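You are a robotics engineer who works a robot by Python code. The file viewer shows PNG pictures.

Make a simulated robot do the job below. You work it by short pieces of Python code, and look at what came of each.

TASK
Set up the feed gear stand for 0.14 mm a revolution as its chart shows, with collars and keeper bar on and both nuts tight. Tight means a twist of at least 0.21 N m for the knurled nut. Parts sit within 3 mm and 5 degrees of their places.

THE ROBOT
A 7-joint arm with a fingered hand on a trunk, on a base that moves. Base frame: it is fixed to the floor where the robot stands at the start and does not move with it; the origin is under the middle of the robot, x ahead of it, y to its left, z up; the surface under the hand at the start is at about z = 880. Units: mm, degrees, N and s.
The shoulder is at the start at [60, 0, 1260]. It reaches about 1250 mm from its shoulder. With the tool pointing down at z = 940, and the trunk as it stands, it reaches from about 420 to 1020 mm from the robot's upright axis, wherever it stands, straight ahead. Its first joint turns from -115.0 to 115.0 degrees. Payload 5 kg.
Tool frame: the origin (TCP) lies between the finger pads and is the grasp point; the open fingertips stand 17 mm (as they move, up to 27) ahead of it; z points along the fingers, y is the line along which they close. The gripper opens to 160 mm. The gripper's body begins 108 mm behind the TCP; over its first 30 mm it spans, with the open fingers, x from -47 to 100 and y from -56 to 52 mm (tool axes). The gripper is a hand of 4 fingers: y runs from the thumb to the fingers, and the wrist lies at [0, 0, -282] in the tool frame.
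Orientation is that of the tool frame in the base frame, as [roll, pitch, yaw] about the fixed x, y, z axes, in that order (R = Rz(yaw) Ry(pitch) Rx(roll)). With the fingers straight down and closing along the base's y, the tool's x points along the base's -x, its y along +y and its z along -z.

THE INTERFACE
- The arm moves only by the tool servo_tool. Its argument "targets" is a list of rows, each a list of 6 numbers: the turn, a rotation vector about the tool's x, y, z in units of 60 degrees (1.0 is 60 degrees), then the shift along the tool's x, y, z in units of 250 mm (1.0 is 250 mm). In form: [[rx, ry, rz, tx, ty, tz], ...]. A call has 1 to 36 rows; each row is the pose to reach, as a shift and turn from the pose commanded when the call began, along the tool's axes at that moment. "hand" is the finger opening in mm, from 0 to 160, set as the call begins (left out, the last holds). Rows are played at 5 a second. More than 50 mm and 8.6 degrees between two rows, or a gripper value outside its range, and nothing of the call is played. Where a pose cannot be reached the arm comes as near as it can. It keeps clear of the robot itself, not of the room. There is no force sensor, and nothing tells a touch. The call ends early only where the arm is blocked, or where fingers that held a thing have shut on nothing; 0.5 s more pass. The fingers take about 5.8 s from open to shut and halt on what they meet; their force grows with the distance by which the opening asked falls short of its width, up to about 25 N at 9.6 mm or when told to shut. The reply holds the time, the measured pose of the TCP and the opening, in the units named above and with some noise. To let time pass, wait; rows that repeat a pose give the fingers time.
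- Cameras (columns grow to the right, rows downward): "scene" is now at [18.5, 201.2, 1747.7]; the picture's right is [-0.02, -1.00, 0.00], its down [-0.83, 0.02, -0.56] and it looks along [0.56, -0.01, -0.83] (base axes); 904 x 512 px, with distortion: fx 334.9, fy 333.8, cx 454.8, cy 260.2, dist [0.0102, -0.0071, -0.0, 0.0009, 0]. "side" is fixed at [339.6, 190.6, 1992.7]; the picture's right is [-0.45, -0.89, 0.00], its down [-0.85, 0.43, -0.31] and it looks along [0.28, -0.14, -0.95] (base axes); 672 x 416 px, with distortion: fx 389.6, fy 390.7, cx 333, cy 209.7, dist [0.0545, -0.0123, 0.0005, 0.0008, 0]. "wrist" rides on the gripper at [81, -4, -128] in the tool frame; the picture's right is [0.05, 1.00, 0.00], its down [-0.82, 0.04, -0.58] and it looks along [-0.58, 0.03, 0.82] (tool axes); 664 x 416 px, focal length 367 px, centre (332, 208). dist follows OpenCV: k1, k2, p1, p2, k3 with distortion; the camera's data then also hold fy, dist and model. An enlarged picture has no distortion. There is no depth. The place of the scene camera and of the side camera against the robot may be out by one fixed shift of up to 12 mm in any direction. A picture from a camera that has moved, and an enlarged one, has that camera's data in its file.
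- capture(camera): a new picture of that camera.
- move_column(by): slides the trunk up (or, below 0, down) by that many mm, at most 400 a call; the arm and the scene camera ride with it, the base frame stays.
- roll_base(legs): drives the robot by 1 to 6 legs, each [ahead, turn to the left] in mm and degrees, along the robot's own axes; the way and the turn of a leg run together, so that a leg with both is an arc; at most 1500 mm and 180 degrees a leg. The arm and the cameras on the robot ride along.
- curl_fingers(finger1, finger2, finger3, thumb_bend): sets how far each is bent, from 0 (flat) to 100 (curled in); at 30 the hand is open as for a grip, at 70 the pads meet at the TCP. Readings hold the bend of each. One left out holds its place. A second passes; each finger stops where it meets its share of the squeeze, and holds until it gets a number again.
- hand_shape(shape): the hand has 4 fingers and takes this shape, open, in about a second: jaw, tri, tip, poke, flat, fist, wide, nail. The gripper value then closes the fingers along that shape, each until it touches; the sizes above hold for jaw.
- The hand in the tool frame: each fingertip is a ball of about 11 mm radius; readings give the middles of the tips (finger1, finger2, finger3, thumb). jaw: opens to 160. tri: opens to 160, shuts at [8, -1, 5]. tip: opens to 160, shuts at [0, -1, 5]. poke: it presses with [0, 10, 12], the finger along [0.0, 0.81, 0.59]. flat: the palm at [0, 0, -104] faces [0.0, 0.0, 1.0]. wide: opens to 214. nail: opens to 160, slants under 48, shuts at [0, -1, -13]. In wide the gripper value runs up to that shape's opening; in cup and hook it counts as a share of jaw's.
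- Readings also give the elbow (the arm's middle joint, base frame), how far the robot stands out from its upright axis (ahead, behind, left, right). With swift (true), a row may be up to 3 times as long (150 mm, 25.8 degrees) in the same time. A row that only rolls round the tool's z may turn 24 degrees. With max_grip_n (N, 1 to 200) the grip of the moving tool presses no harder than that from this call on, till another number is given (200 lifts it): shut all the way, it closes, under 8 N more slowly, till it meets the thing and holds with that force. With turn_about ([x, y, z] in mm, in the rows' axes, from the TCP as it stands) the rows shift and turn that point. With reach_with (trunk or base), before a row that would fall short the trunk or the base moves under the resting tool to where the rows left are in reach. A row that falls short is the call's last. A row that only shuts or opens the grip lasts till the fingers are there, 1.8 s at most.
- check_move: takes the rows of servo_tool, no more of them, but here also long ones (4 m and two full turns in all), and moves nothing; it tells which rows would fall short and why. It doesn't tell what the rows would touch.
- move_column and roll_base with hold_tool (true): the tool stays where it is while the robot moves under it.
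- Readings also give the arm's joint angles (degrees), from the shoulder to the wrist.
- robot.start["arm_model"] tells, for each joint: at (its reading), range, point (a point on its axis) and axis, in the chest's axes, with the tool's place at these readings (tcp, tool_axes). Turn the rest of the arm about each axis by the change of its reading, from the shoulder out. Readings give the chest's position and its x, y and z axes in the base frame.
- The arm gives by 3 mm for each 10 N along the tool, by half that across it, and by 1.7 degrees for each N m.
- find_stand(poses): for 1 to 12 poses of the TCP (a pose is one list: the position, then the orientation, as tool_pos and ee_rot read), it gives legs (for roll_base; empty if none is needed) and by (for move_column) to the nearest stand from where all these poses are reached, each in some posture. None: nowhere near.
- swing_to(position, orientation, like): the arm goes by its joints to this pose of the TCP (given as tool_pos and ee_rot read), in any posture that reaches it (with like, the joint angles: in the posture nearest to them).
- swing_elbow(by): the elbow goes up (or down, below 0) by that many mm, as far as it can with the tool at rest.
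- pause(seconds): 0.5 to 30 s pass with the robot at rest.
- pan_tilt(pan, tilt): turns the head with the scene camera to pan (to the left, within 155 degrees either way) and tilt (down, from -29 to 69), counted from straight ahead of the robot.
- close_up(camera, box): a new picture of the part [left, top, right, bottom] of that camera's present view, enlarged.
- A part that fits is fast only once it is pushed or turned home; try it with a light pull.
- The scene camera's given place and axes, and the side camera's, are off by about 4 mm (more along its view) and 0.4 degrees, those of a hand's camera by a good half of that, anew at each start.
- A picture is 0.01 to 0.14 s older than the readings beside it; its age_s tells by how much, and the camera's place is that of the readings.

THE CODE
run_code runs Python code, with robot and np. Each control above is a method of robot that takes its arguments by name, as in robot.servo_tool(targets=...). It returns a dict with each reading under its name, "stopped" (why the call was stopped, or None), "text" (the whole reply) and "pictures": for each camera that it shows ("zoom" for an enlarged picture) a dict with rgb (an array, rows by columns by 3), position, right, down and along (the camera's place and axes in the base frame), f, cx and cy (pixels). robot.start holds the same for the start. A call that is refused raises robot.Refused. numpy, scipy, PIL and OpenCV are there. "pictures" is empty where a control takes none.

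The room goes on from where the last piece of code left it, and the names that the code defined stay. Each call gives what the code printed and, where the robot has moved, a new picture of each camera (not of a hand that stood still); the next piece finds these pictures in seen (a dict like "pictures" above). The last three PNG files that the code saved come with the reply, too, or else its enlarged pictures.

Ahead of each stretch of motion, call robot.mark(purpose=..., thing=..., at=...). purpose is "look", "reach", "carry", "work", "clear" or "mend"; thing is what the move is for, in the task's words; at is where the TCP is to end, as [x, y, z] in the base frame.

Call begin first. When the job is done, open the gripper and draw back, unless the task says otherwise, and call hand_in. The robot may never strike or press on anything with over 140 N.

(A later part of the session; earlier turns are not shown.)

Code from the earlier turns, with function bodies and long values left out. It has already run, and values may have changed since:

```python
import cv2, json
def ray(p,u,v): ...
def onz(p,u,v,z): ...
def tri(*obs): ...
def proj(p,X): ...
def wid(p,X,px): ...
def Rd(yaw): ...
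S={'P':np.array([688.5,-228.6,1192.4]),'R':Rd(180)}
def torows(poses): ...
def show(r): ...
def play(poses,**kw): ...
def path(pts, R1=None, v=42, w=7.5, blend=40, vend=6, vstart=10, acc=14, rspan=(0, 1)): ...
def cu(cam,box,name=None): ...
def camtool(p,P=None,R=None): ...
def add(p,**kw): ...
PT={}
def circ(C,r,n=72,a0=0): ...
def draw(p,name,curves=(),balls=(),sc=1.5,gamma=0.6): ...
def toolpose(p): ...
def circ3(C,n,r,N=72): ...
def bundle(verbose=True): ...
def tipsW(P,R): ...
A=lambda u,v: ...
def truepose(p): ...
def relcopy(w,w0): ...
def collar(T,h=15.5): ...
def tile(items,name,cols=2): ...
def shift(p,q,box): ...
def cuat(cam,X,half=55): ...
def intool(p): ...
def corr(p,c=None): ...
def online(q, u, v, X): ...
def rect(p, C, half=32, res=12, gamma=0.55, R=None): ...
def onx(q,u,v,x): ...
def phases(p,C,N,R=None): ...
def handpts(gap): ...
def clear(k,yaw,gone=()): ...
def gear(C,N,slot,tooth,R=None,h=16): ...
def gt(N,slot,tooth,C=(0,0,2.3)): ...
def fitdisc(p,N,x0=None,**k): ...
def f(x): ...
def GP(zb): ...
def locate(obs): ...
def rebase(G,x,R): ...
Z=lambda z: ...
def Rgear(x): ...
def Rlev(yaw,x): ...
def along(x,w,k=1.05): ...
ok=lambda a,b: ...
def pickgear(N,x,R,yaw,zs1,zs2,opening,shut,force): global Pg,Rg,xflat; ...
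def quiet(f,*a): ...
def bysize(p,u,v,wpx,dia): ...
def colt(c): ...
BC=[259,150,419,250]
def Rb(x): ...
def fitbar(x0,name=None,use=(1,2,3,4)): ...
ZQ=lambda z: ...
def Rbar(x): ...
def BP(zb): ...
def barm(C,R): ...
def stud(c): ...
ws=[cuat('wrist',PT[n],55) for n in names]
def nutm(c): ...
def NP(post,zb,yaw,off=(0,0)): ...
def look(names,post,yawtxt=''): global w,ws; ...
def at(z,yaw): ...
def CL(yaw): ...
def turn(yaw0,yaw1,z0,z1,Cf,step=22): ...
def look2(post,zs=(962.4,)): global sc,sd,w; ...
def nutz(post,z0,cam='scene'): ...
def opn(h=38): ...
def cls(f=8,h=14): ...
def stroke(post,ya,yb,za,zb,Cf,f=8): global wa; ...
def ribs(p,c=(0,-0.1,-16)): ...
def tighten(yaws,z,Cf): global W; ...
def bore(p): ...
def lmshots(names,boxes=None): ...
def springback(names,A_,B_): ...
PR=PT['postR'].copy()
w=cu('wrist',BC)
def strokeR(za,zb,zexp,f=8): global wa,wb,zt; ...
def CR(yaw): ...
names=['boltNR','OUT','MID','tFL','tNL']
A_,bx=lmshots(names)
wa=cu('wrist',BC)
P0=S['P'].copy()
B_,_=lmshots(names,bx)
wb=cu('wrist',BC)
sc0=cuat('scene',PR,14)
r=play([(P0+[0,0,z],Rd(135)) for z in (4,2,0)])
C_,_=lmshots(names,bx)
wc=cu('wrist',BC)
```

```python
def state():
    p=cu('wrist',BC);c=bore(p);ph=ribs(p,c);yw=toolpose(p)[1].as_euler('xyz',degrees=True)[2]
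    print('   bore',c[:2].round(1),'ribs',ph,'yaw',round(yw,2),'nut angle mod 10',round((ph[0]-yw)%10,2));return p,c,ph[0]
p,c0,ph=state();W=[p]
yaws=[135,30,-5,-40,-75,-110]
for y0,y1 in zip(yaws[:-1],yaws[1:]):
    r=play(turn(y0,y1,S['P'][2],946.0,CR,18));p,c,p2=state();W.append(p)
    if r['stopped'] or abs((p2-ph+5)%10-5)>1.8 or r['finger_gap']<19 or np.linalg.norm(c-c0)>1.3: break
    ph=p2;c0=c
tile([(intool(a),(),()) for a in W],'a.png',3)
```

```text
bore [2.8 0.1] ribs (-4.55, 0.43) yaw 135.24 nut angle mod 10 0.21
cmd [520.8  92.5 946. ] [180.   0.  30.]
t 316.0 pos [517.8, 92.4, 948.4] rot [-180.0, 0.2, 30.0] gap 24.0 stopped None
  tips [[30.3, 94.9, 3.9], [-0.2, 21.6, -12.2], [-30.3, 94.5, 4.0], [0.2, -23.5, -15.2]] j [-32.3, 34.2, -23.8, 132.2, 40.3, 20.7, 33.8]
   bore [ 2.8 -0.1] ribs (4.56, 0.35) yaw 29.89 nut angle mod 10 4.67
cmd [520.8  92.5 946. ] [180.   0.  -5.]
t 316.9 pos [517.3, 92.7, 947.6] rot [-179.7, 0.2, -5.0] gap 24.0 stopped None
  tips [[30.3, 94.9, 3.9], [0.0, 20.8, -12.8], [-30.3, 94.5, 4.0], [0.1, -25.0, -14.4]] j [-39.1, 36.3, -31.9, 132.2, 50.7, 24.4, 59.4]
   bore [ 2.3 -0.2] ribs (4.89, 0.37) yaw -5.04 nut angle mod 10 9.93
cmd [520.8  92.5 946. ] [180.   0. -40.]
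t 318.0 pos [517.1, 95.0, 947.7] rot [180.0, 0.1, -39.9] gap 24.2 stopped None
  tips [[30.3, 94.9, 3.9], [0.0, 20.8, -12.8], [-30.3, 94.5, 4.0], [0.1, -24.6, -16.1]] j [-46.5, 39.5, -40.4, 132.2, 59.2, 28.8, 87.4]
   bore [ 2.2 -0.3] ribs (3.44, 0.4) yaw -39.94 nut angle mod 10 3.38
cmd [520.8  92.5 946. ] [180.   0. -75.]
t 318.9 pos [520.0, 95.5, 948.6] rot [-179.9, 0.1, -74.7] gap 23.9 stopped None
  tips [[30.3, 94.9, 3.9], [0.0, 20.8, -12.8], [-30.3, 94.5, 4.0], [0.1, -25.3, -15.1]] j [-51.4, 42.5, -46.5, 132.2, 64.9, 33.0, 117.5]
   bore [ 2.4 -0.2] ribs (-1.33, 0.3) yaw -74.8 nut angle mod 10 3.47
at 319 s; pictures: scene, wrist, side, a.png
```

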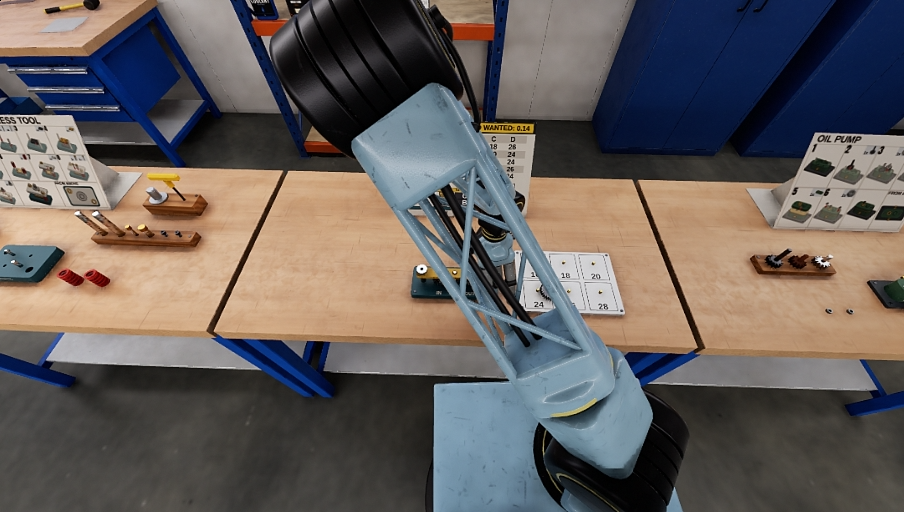

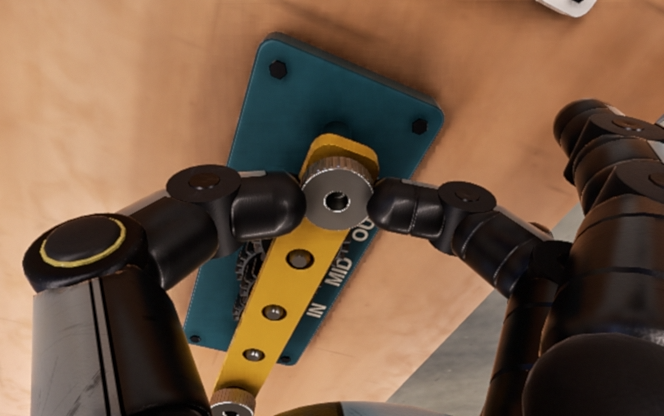

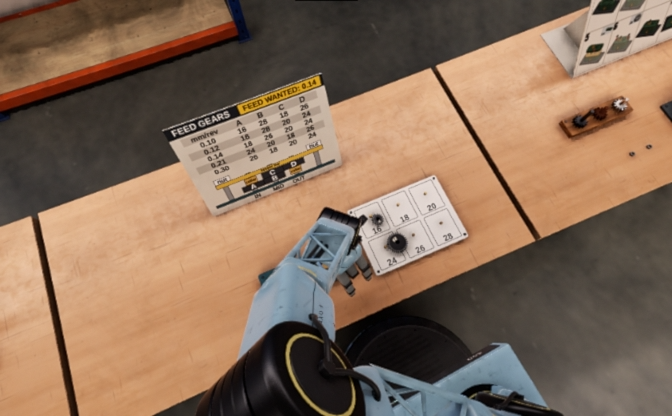

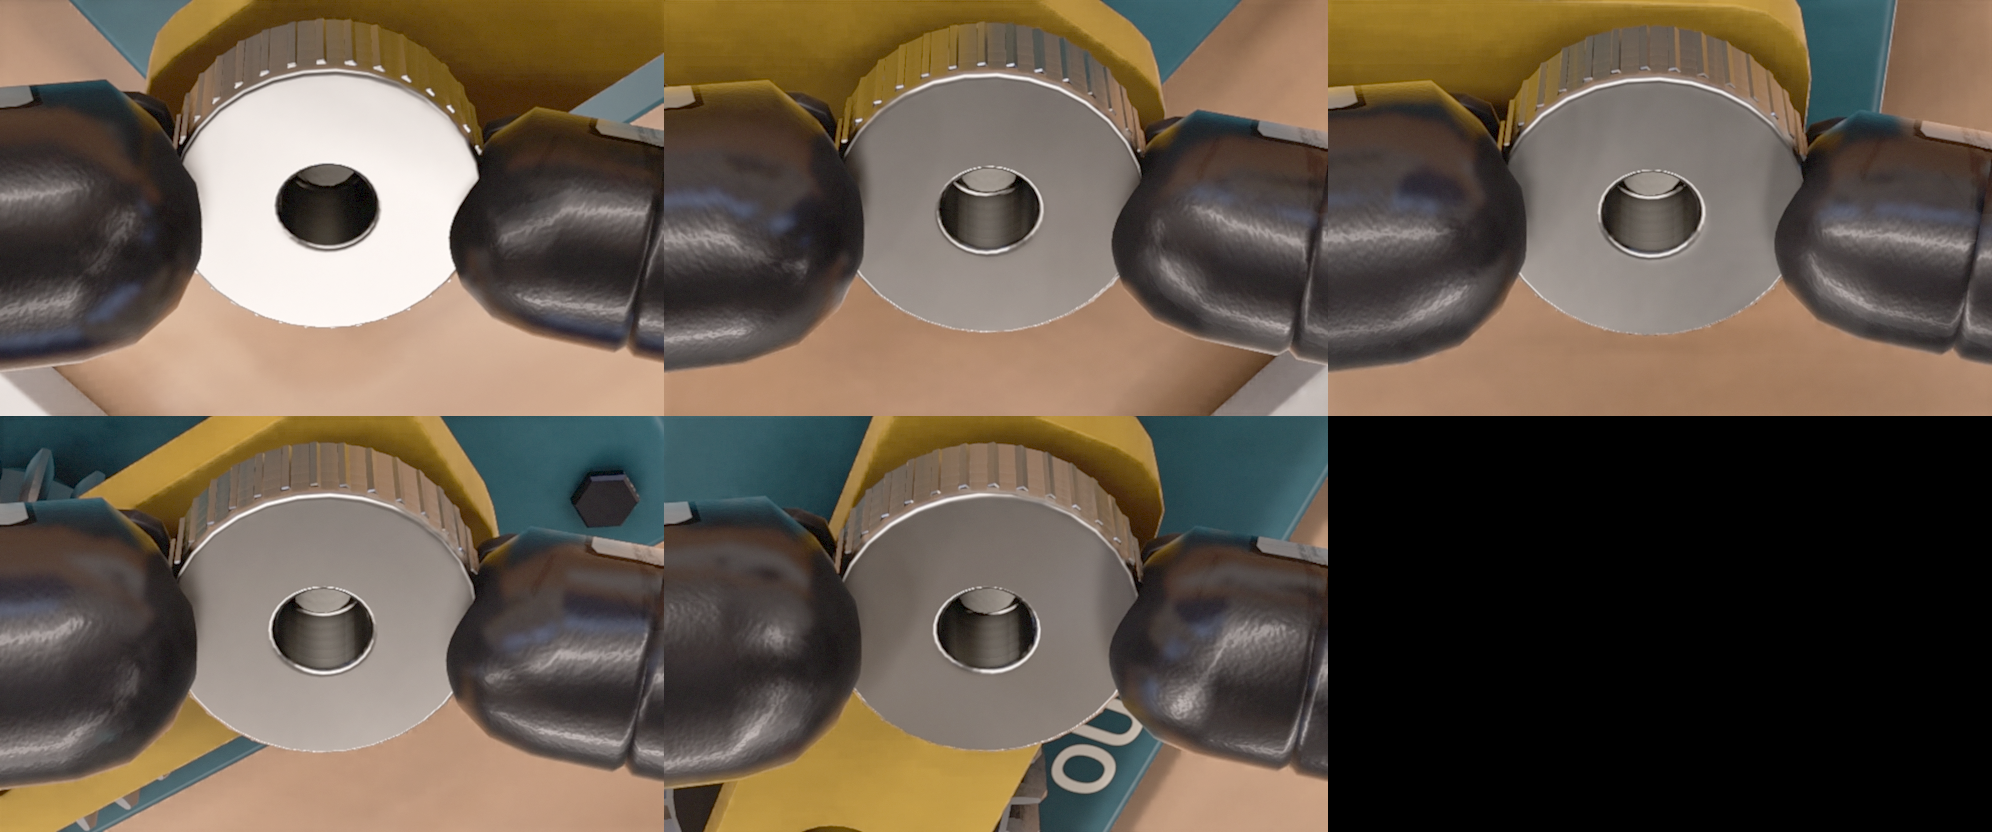

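```python
W=[W[-1]]
for y in (-82,-89):
    r=play([(np.r_[CR(y),946],Rd(y+3.5)),(np.r_[CR(y),946],Rd(y))]);p,c,p2=state();W.append(p)
tile([(intool(a),(),()) for a in W],'c.png',3)
names=['boltNR','boltFR','OUT','MID','IN'];look(names,PR)
```

```text
cmd [520.8  92.5 946. ] [180.   0. -82.]
t 319.6 pos [517.8, 95.7, 946.5] rot [-179.7, -0.4, -81.6] gap 23.9 stopped None
  tips [[30.3, 94.9, 3.9], [0.0, 20.8, -12.8], [-30.3, 94.5, 4.0], [0.1, -25.3, -15.1]] j [-52.6, 43.3, -47.7, 132.2, 65.7, 33.6, 124.1]
   bore [ 2.2 -0.2] ribs (2.43, 0.18) yaw -81.65 nut angle mod 10 4.08
cmd [520.8  92.5 946. ] [180.   0. -89.]
t 320.2 pos [518.3, 94.3, 947.3] rot [-179.8, 0.1, -88.4] gap 23.8 stopped None
  tips [[30.3, 94.9, 3.9], [0.0, 20.8, -12.8], [-30.3, 94.5, 4.0], [0.1, -25.3, -15.1]] j [-53.5, 44.3, -49.2, 132.3, 67.7, 35.0, 129.0]
   bore [ 0.8 -0.4] ribs (-3.72, 0.35) yaw -88.49 nut angle mod 10 4.77
[array([329.5, 210.6]), array([330.5, 208.7]), array([331.2, 205.8]), array([329.8, 208.9]), array([331.6, 209.4])]
at 320 s; pictures: scene, wrist, side, c.png, b.png, a.png
```

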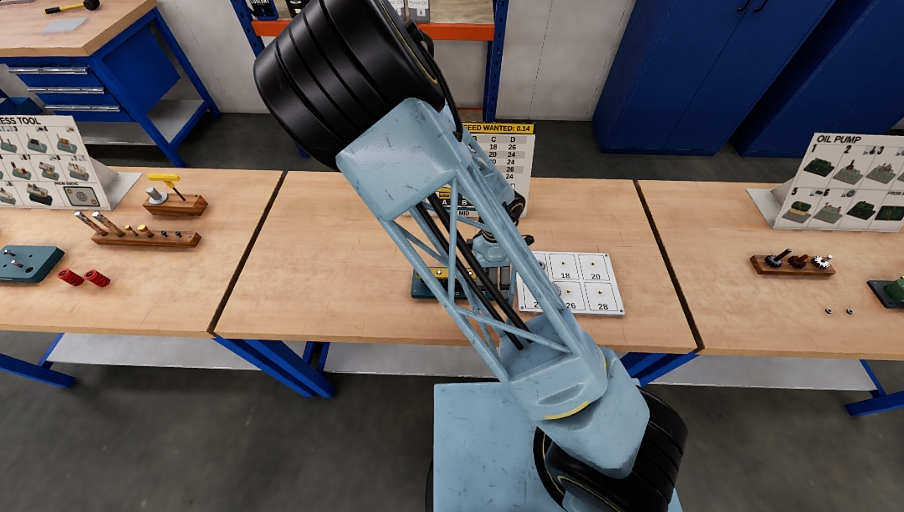

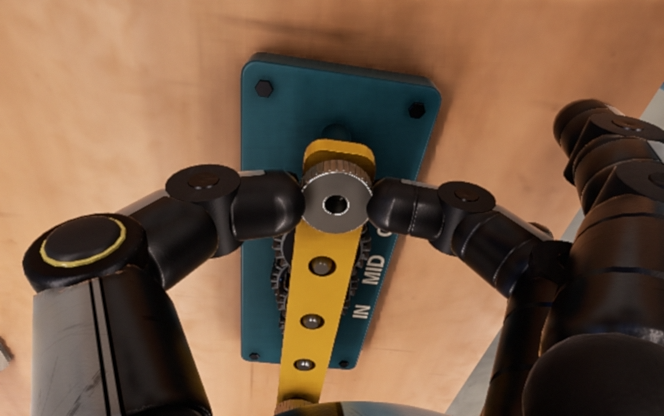

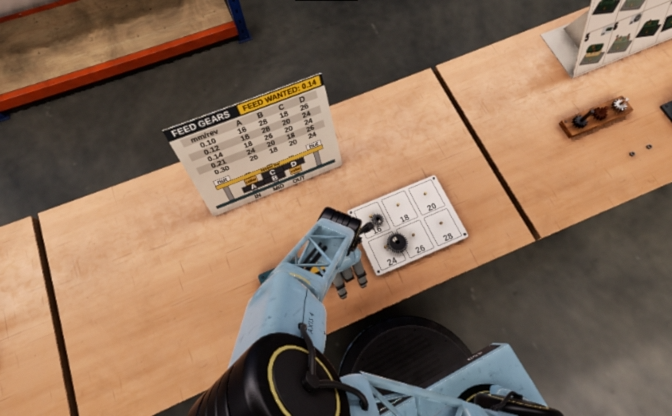

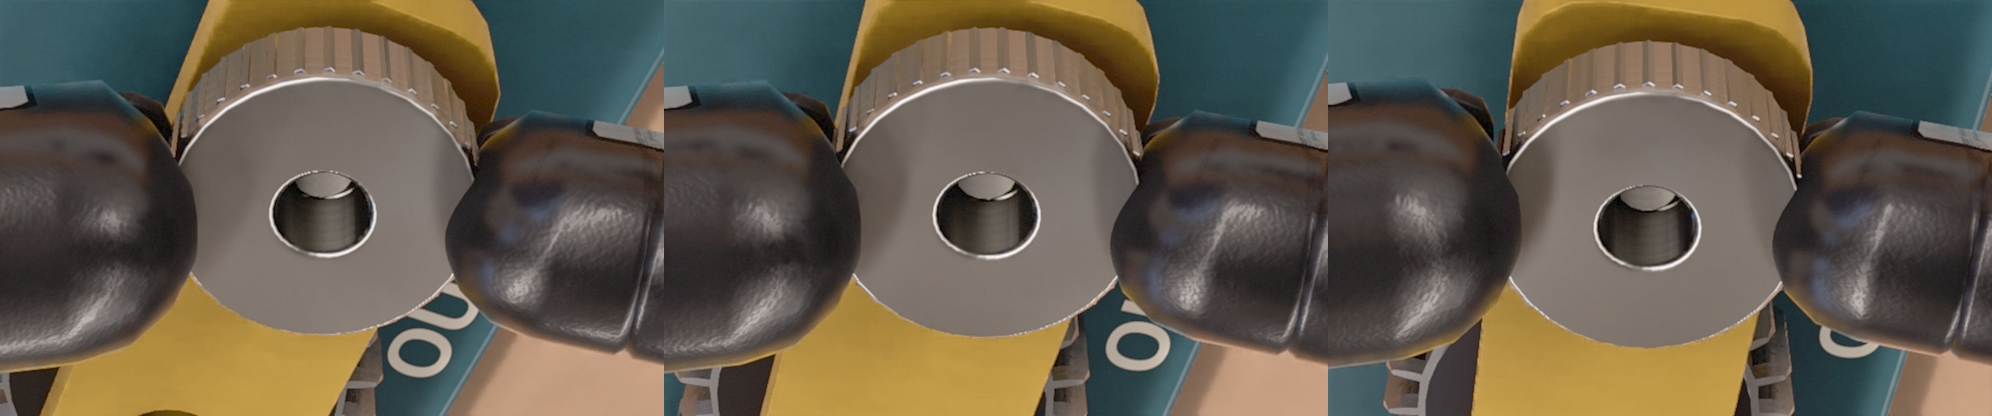

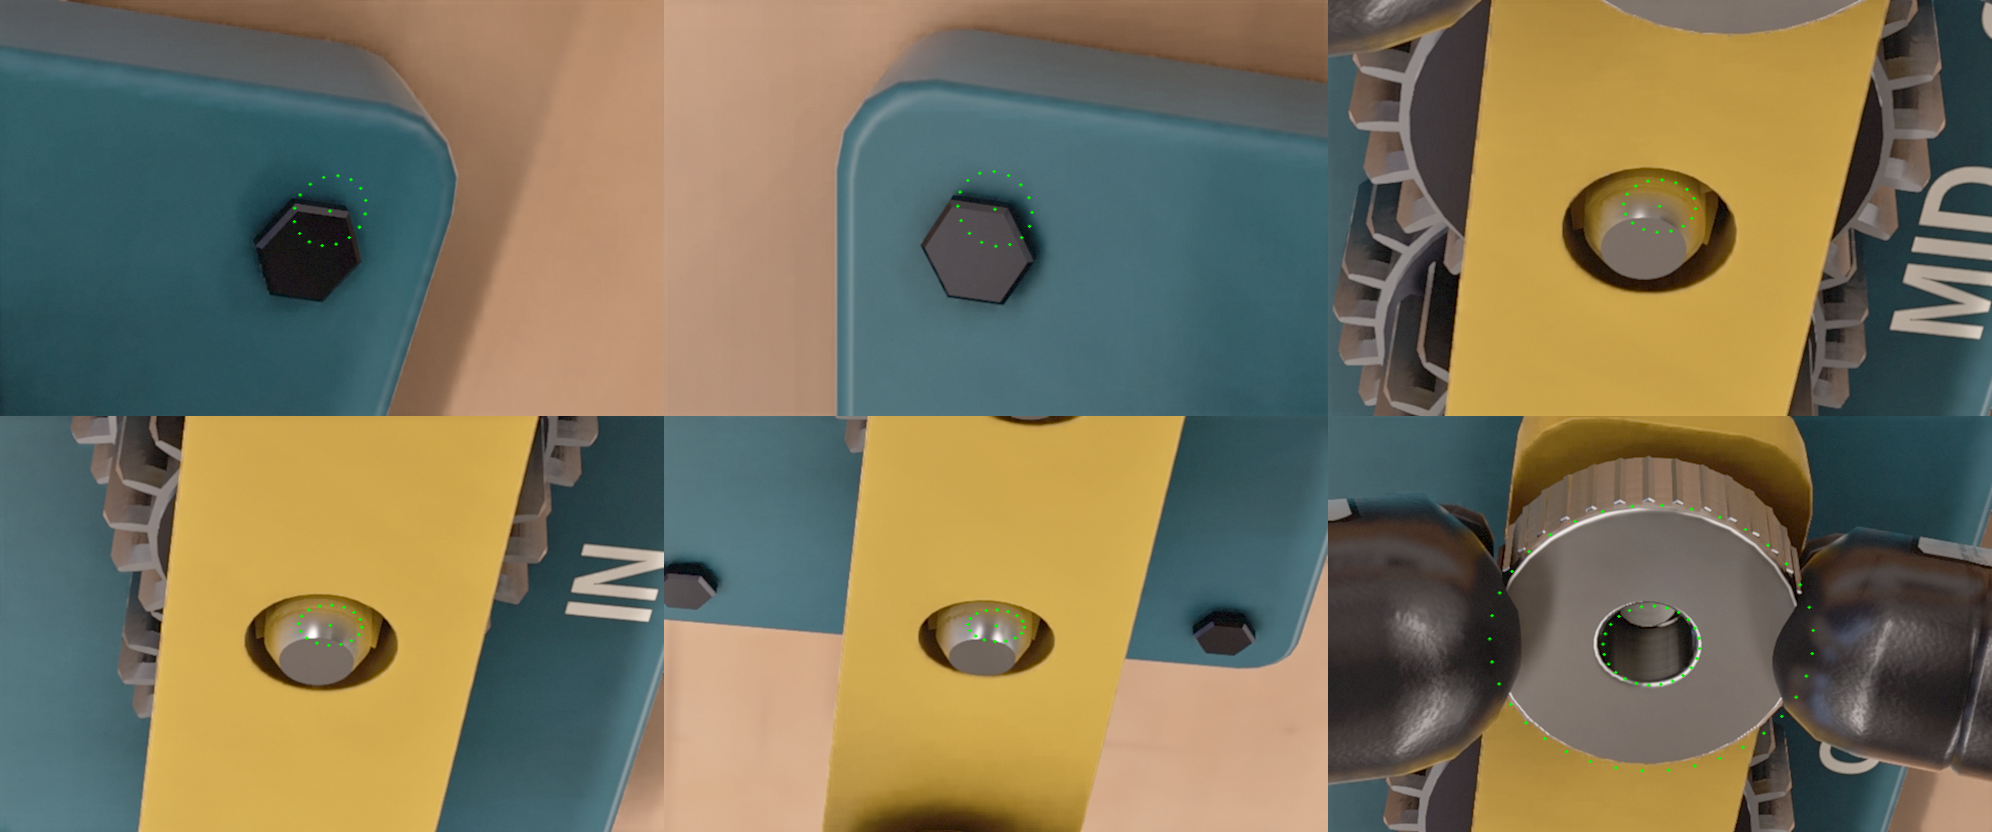

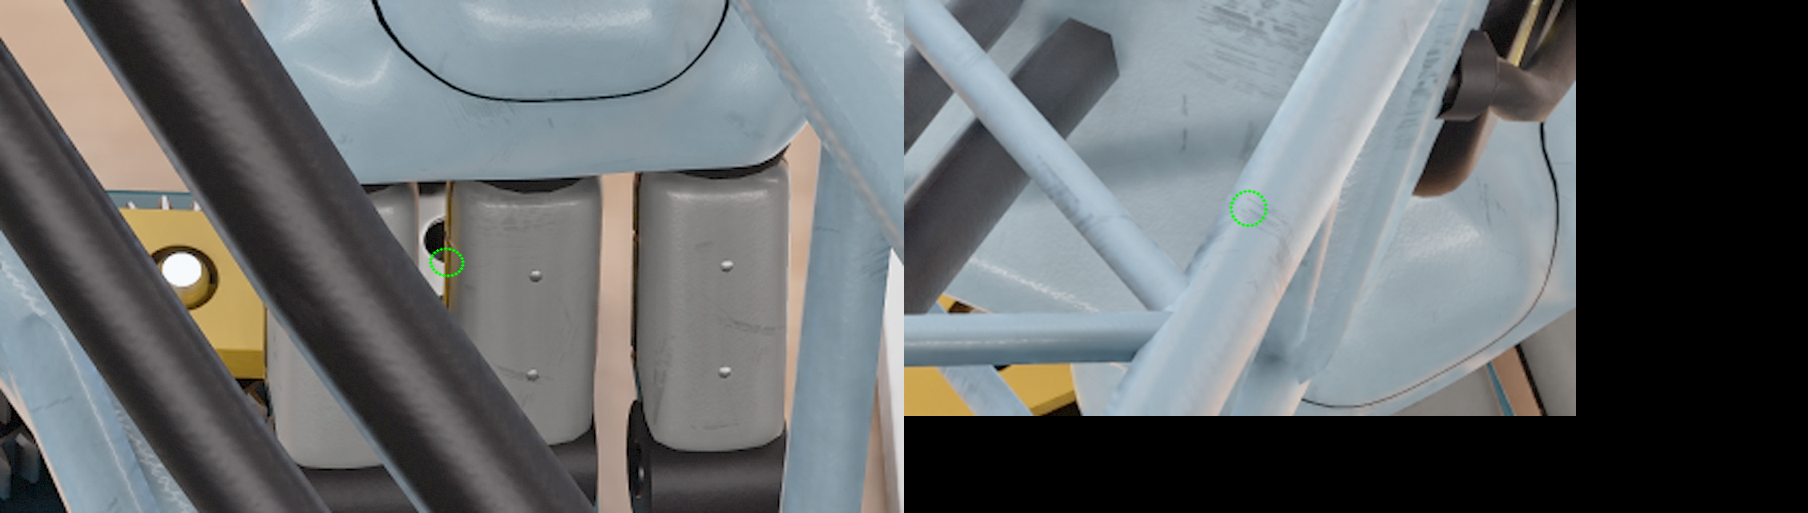

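```python
names=['boltNR','boltFR','OUT','MID','IN','boltNL','boltFL']
A_,bx=lmshots(names)
r=opn()
B_,_=lmshots(names,bx)
e=springback(names,A_,B_)
p,c,p2=state()
draw(intool(p),'a.png',sc=1.5)
```

```text
cmd [520.8  92.5 946. ] [180.   0. -89.]
t 321.9 pos [519.9, 93.2, 946.2] rot [-179.8, 0.1, -88.8] gap 38.4 stopped None
  tips [[29.8, 121.8, -12.0], [-0.6, 30.4, -11.4], [-29.8, 119.6, -11.3], [0.5, -31.9, -14.5]] j [-53.3, 44.5, -49.2, 132.2, 67.9, 35.0, 129.1]
boltNR [14.5 18.3] 0.99
boltFR [11.6 24. ] 0.99
OUT [17.1 24.7] 0.99
MID [17.5 22.8] 0.99
IN [17.8 21.1] 0.99
boltNL [16.5 14.8] 1.0
boltFL [15.  16.4] 1.0
tool moved: turn [-0.03 -0.01  0.31] shift [ 1.17 -1.22  1.54] rms 0.2
   bore [-1.5  0.9] ribs (-4.63, 0.39) yaw -88.7 nut angle mod 10 4.07
at 322 s; pictures: scene, wrist, side, a.png
```

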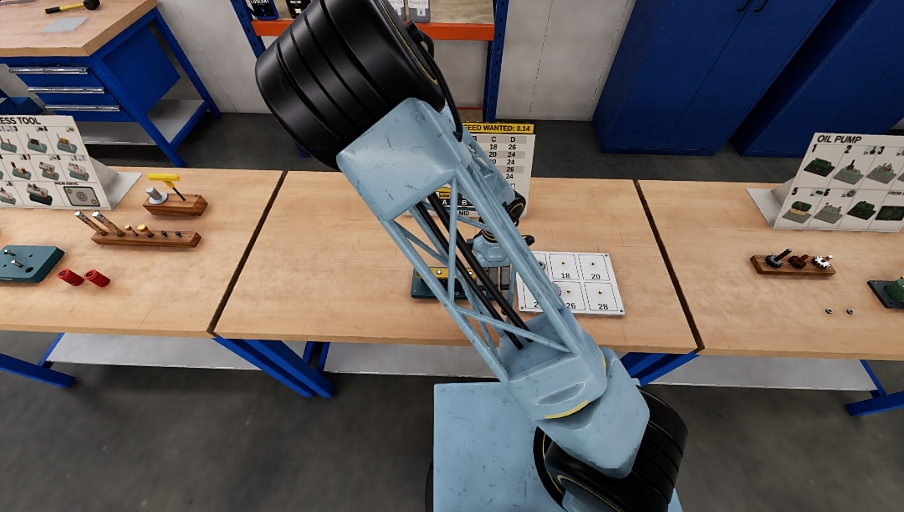

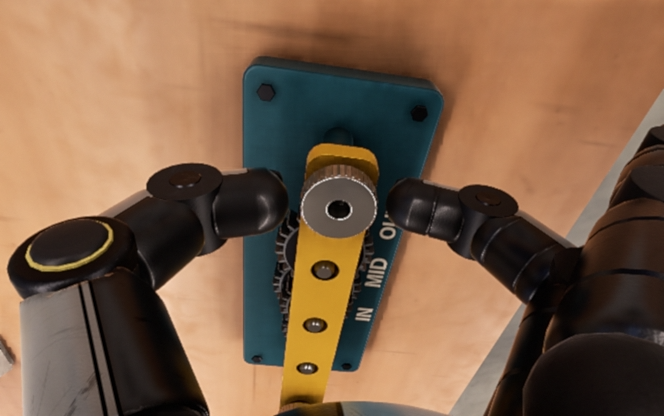

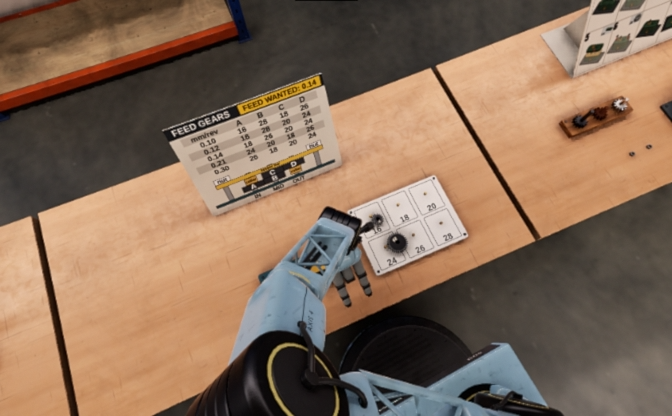

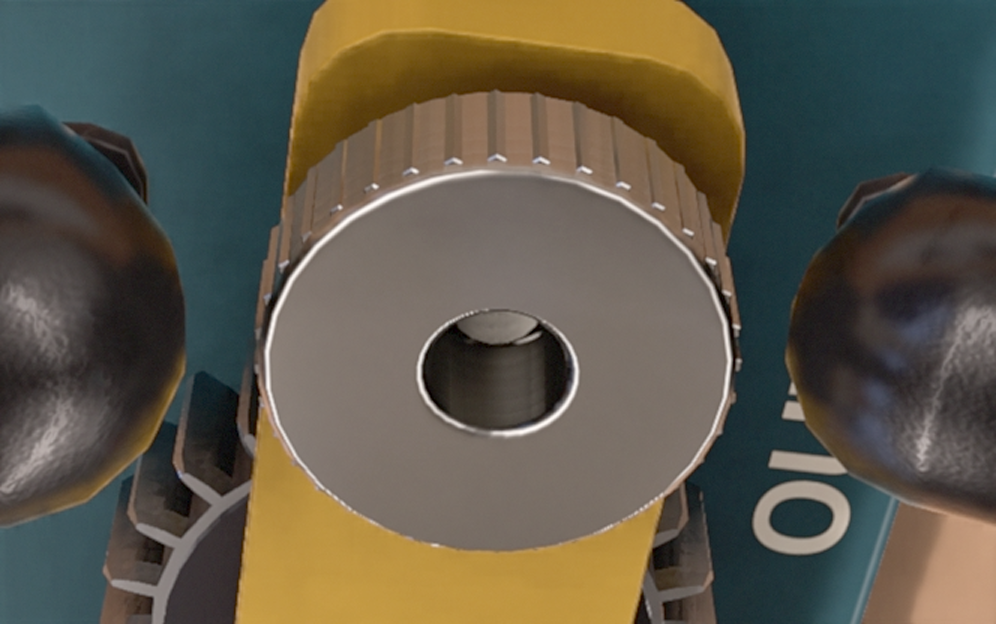

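```python
robot.mark(purpose='reach',thing='second knurled nut',at=[520.6,92.7,979])
r=play(path([[520.8,92.5,970],[520.8,92.5,995]],Rd(-45),v=14,vstart=5,vend=4,rspan=(0.3,1)))
r=robot.hand_shape(shape='tip');show(r)
P0=S['P'].copy()
r=play([(P0,Rd(-45+25*min(1,(k+1)/20))) for k in range(24)]+[(P0+[0,0,-z],Rd(-20)) for z in (2,5,8,10,11)],hand=4,max_grip_n=25)
names=['boltNR','boltFR','OUT','MID'];look(names,PR)
```

```text
cmd [520.8  92.5 995. ] [180.   0. -45.]
t 324.0 pos [521.7, 93.4, 994.9] rot [-179.9, 0.2, -44.9] gap 38.0 stopped None
  tips [[30.2, 121.8, -11.6], [-0.2, 28.7, -11.8], [-30.0, 125.7, -15.6], [0.5, -31.9, -14.5]] j [-51.5, 35.3, -46.9, 132.0, 51.2, 33.0, 99.0]
t 324.9 pos [519.8, 93.3, 995.3] rot [-179.9, 0.2, -45.0] gap 158.0 stopped None
  tips [[30.2, 121.8, -11.6], [-0.6, 87.0, 6.7], [-30.0, 125.7, -15.6], [-0.2, -90.0, 5.1]] j [-51.4, 35.3, -46.9, 132.1, 51.2, 33.0, 99.0]
cmd [520.8  92.5 984. ] [180.   0. -20.]
t 331.2 pos [520.3, 92.6, 983.5] rot [179.8, -0.1, -20.0] gap 8.5 stopped None
  tips [[29.6, 120.7, -11.2], [0.5, 13.6, 5.7], [-30.0, 125.7, -15.6], [-0.3, -19.8, 3.9]] j [-46.1, 34.1, -40.0, 132.1, 47.5, 29.0, 77.4]
[array([332.6, 206.6]), array([329.1, 208.2]), array([329.2, 210.3]), array([331.6, 209.8])]
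at 331 s; pictures: scene, wrist, side, b.png, a.png
```

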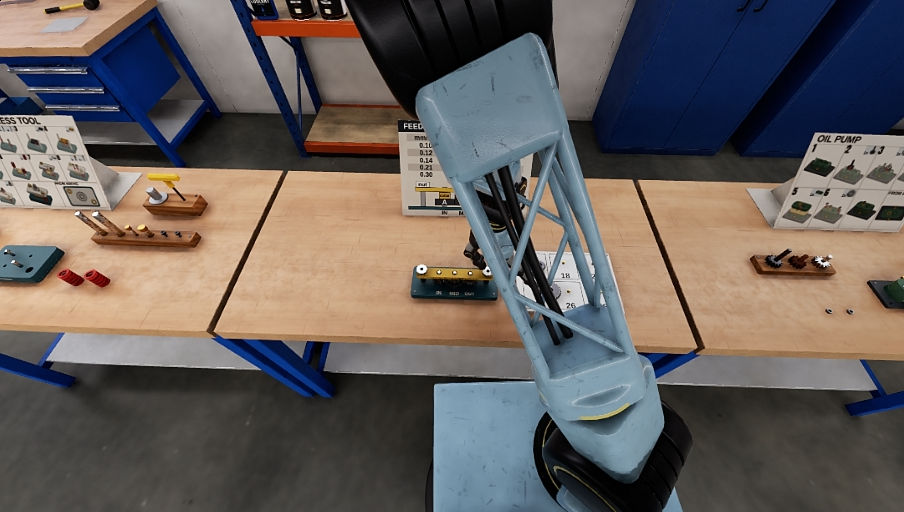

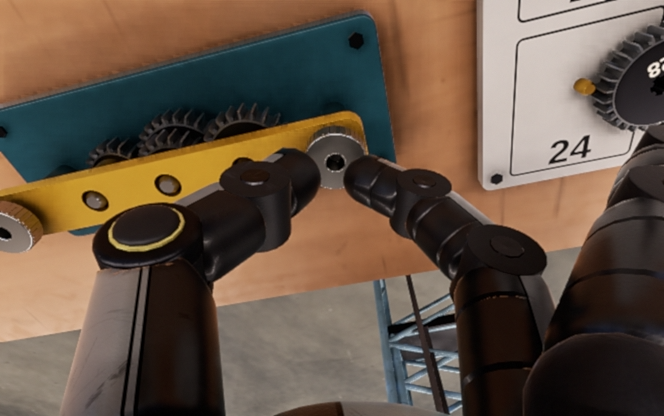

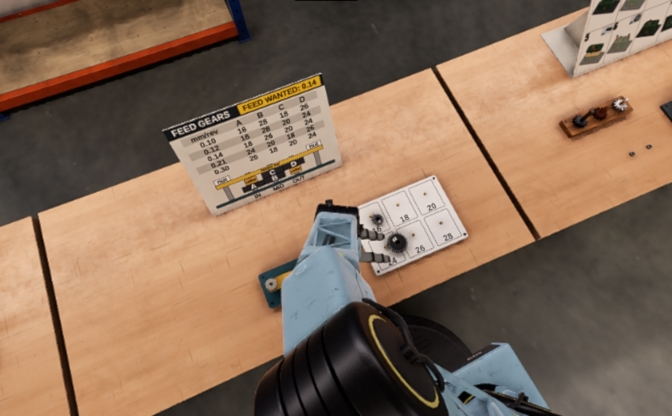

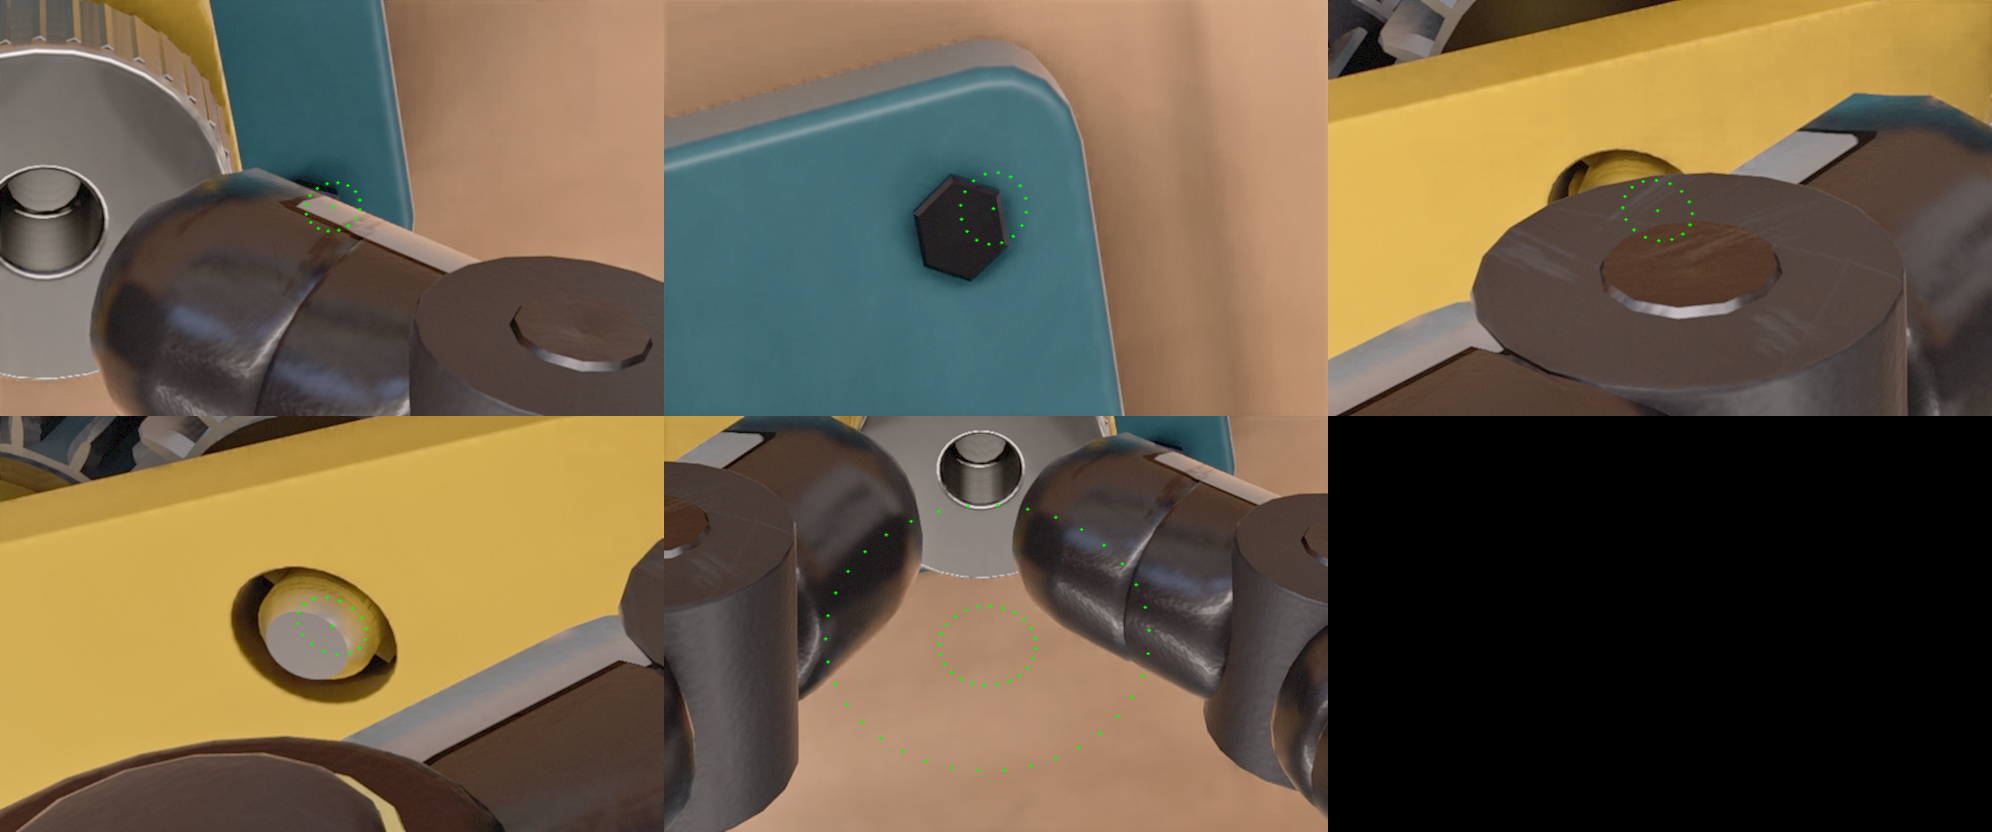

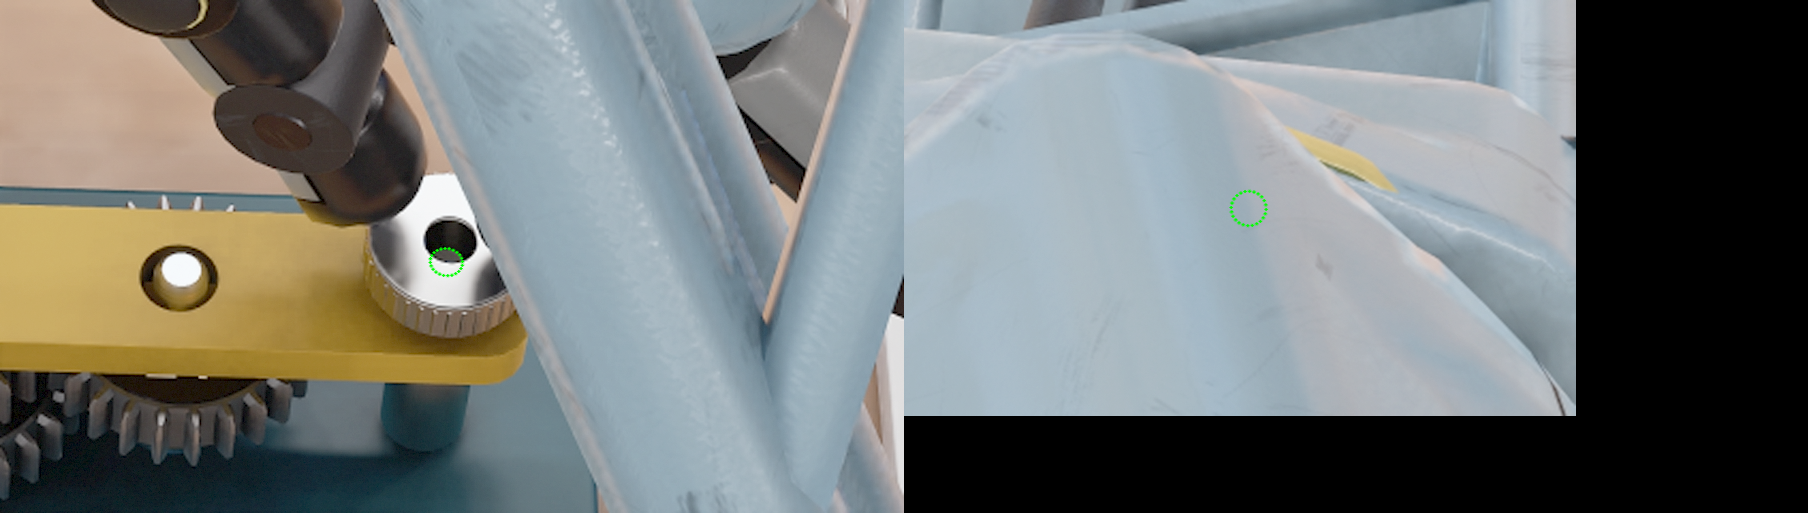

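```python
NT=np.r_[PR[:2],961.4]
Pt,Rt=locate([(ws[1],PT['boltFR'],np.array([960-664,231])),(ws[3],PT['MID'],np.array([307,646-416])),(w,NT,np.array([980.5-664,469.5-416]))])
g=Rt.inv().apply(NT-Pt);print(Pt,g)
sc0=cuat('scene',PR,14)
P1=S['P']+S['R'].apply([g[0]+0.3,g[1]+1.3,0])
r=play([(P1+[0,0,-z],Rd(-20)) for z in (0.5,1,1.5,2,2.5,3)],hand=1)
BT=[265,115,405,203]
w=cu('wrist',BT);draw(intool(w),'a.png',nutm([-0.3,-1.3,g[2]-3]),[(np.array(r['fingertips'][1]),11),(np.array(r['fingertips'][3]),13)],sc=2)
```

```text
stop [ 0.02  0.04  0.06  2.52 -1.54 -1.01] res [ 0.12  0.06 -0.07 -0.03  0.01 -0.07]
[520.88  91.55 982.92] [-1.29 -0.42 21.52]
cmd [519.57  92.02 981.  ] [180.   0. -20.]
t 332.9 pos [520.7, 93.5, 982.5] rot [179.8, -0.1, -20.0] gap 0.0 stopped None
  tips [[29.9, 113.3, -6.2], [-0.4, 7.3, 6.2], [-29.8, 114.8, -6.7], [0.0, -11.6, 3.9]] j [-45.8, 34.2, -39.6, 132.2, 47.9, 28.6, 77.2]
at 333 s; pictures: scene, wrist, side, a.png
```

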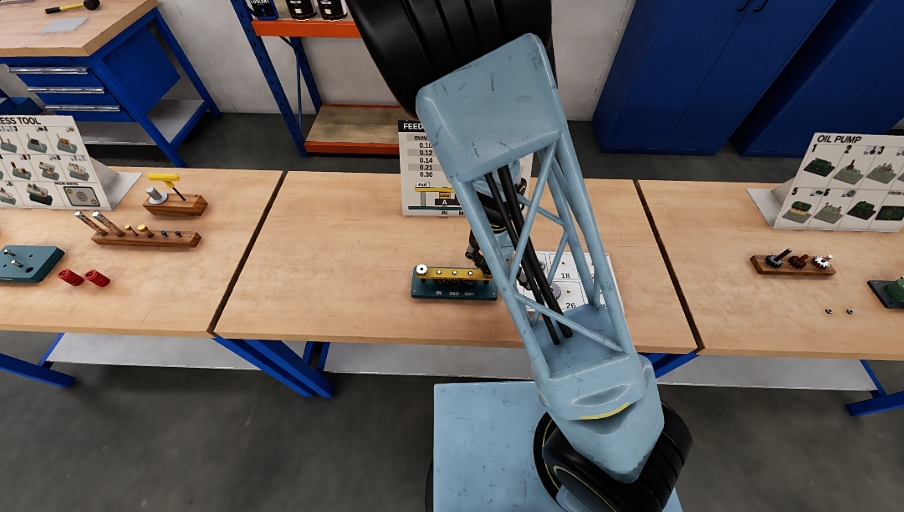

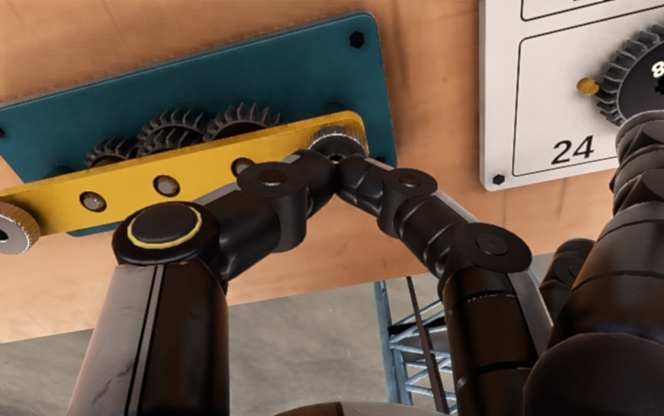

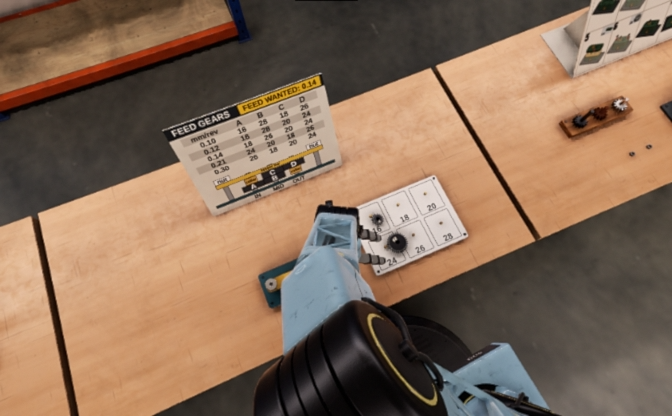

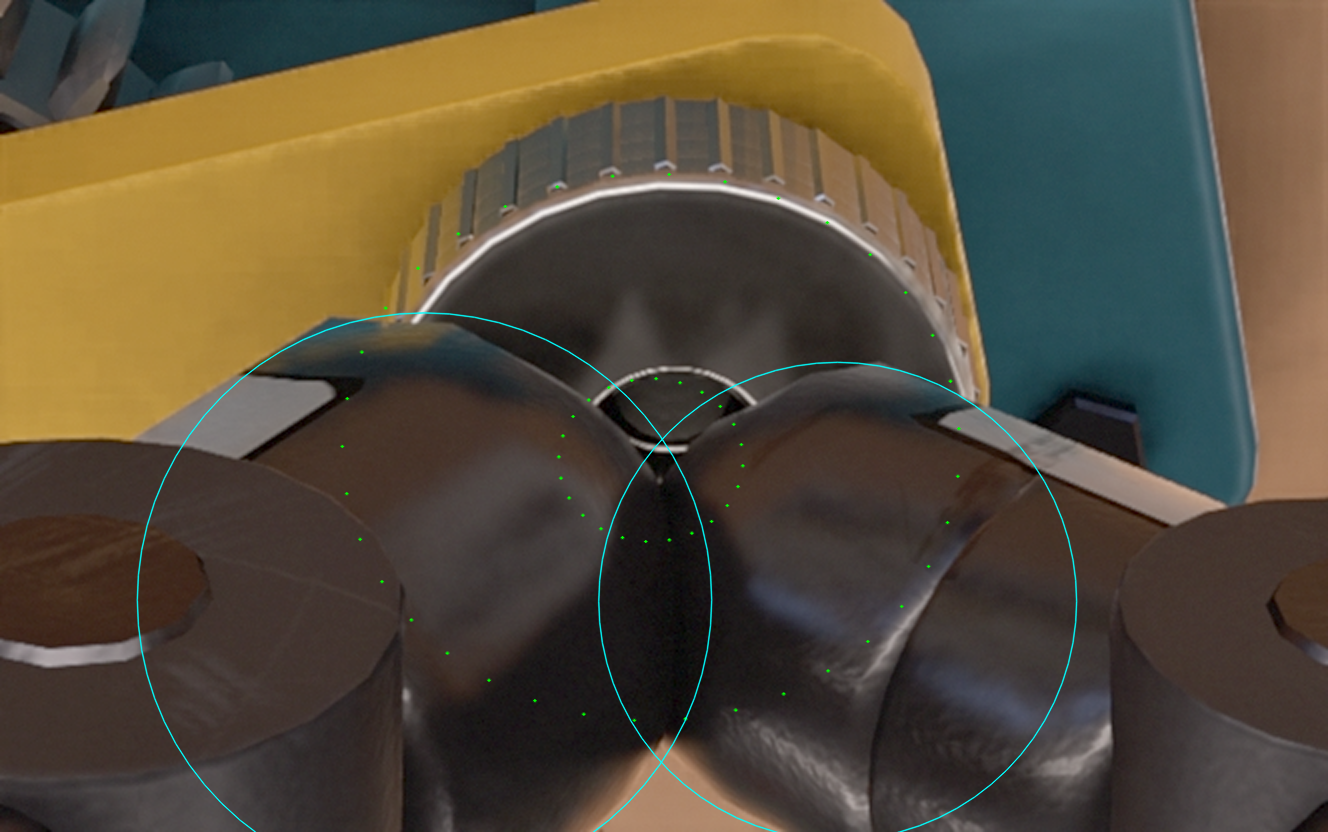

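```python
P1=S['P']+S['R'].apply([0,2.0,0])
r=play([(P1+[0,0,-z],Rd(-20)) for z in np.linspace(0,1,10)],hand=3)
def topfit(p,z):
    # nut centre from the near arc of its top's rim, at a given depth
    q=intool(p);g=cv2.GaussianBlur(p['rgb'].astype(np.float32).mean(2),(0,0),0.8);a=np.radians(np.linspace(-55,55,80));best=None
    for cx in np.arange(-5,5,0.1):
        for cy in np.arange(-6,3,0.1):
            uv=proj(q,np.c_[cx+14.45*np.cos(a),cy+14.45*np.sin(a),0*a+z]);s_=cv2.remap(g,(uv[None,:,0]-.5).astype(np.float32),(uv[None,:,1]-.5).astype(np.float32),cv2.INTER_LINEAR).sum()
            if best is None or s_>best[0]: best=(s_,cx,cy)
    return np.array([best[1],best[2],z])
def state2(z=None):
    p=cu('wrist',BT);P,R=toolpose(p);c=topfit(p,P[2]-961.9 if z is None else z);ph=ribs(p,c);yw=R.as_euler('xyz',degrees=True)[2]
    print('   nut',c.round(1),'ribs',ph,'yaw',round(yw,2),'nut angle mod 10',round((ph[0]-yw)%10,2))
    ft=S['r']['fingertips'];return (intool(p),nutm(c),[(np.array(ft[1]),9.6),(np.array(ft[3]),11.6)])
t0=state2(18);tile([t0,(cuat('scene',PR,14),(),())],'a.png')
```

```text
cmd [518.88  90.14 980.  ] [180.   0. -20.]
t 335.0 pos [519.2, 90.8, 980.0] rot [179.8, -0.1, -20.0] gap 0.0 stopped None
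  tips [[30.3, 110.8, -3.9], [-0.4, 7.3, 6.2], [-29.8, 114.8, -6.7], [-0.3, -12.3, 3.2]] j [-45.4, 34.2, -39.4, 132.4, 48.1, 28.4, 76.7]
   nut [-0.6 -3.1 18. ] ribs (4.81, 0.42) yaw -19.97 nut angle mod 10 4.78
at 335 s; pictures: scene, wrist, side, a.png
```

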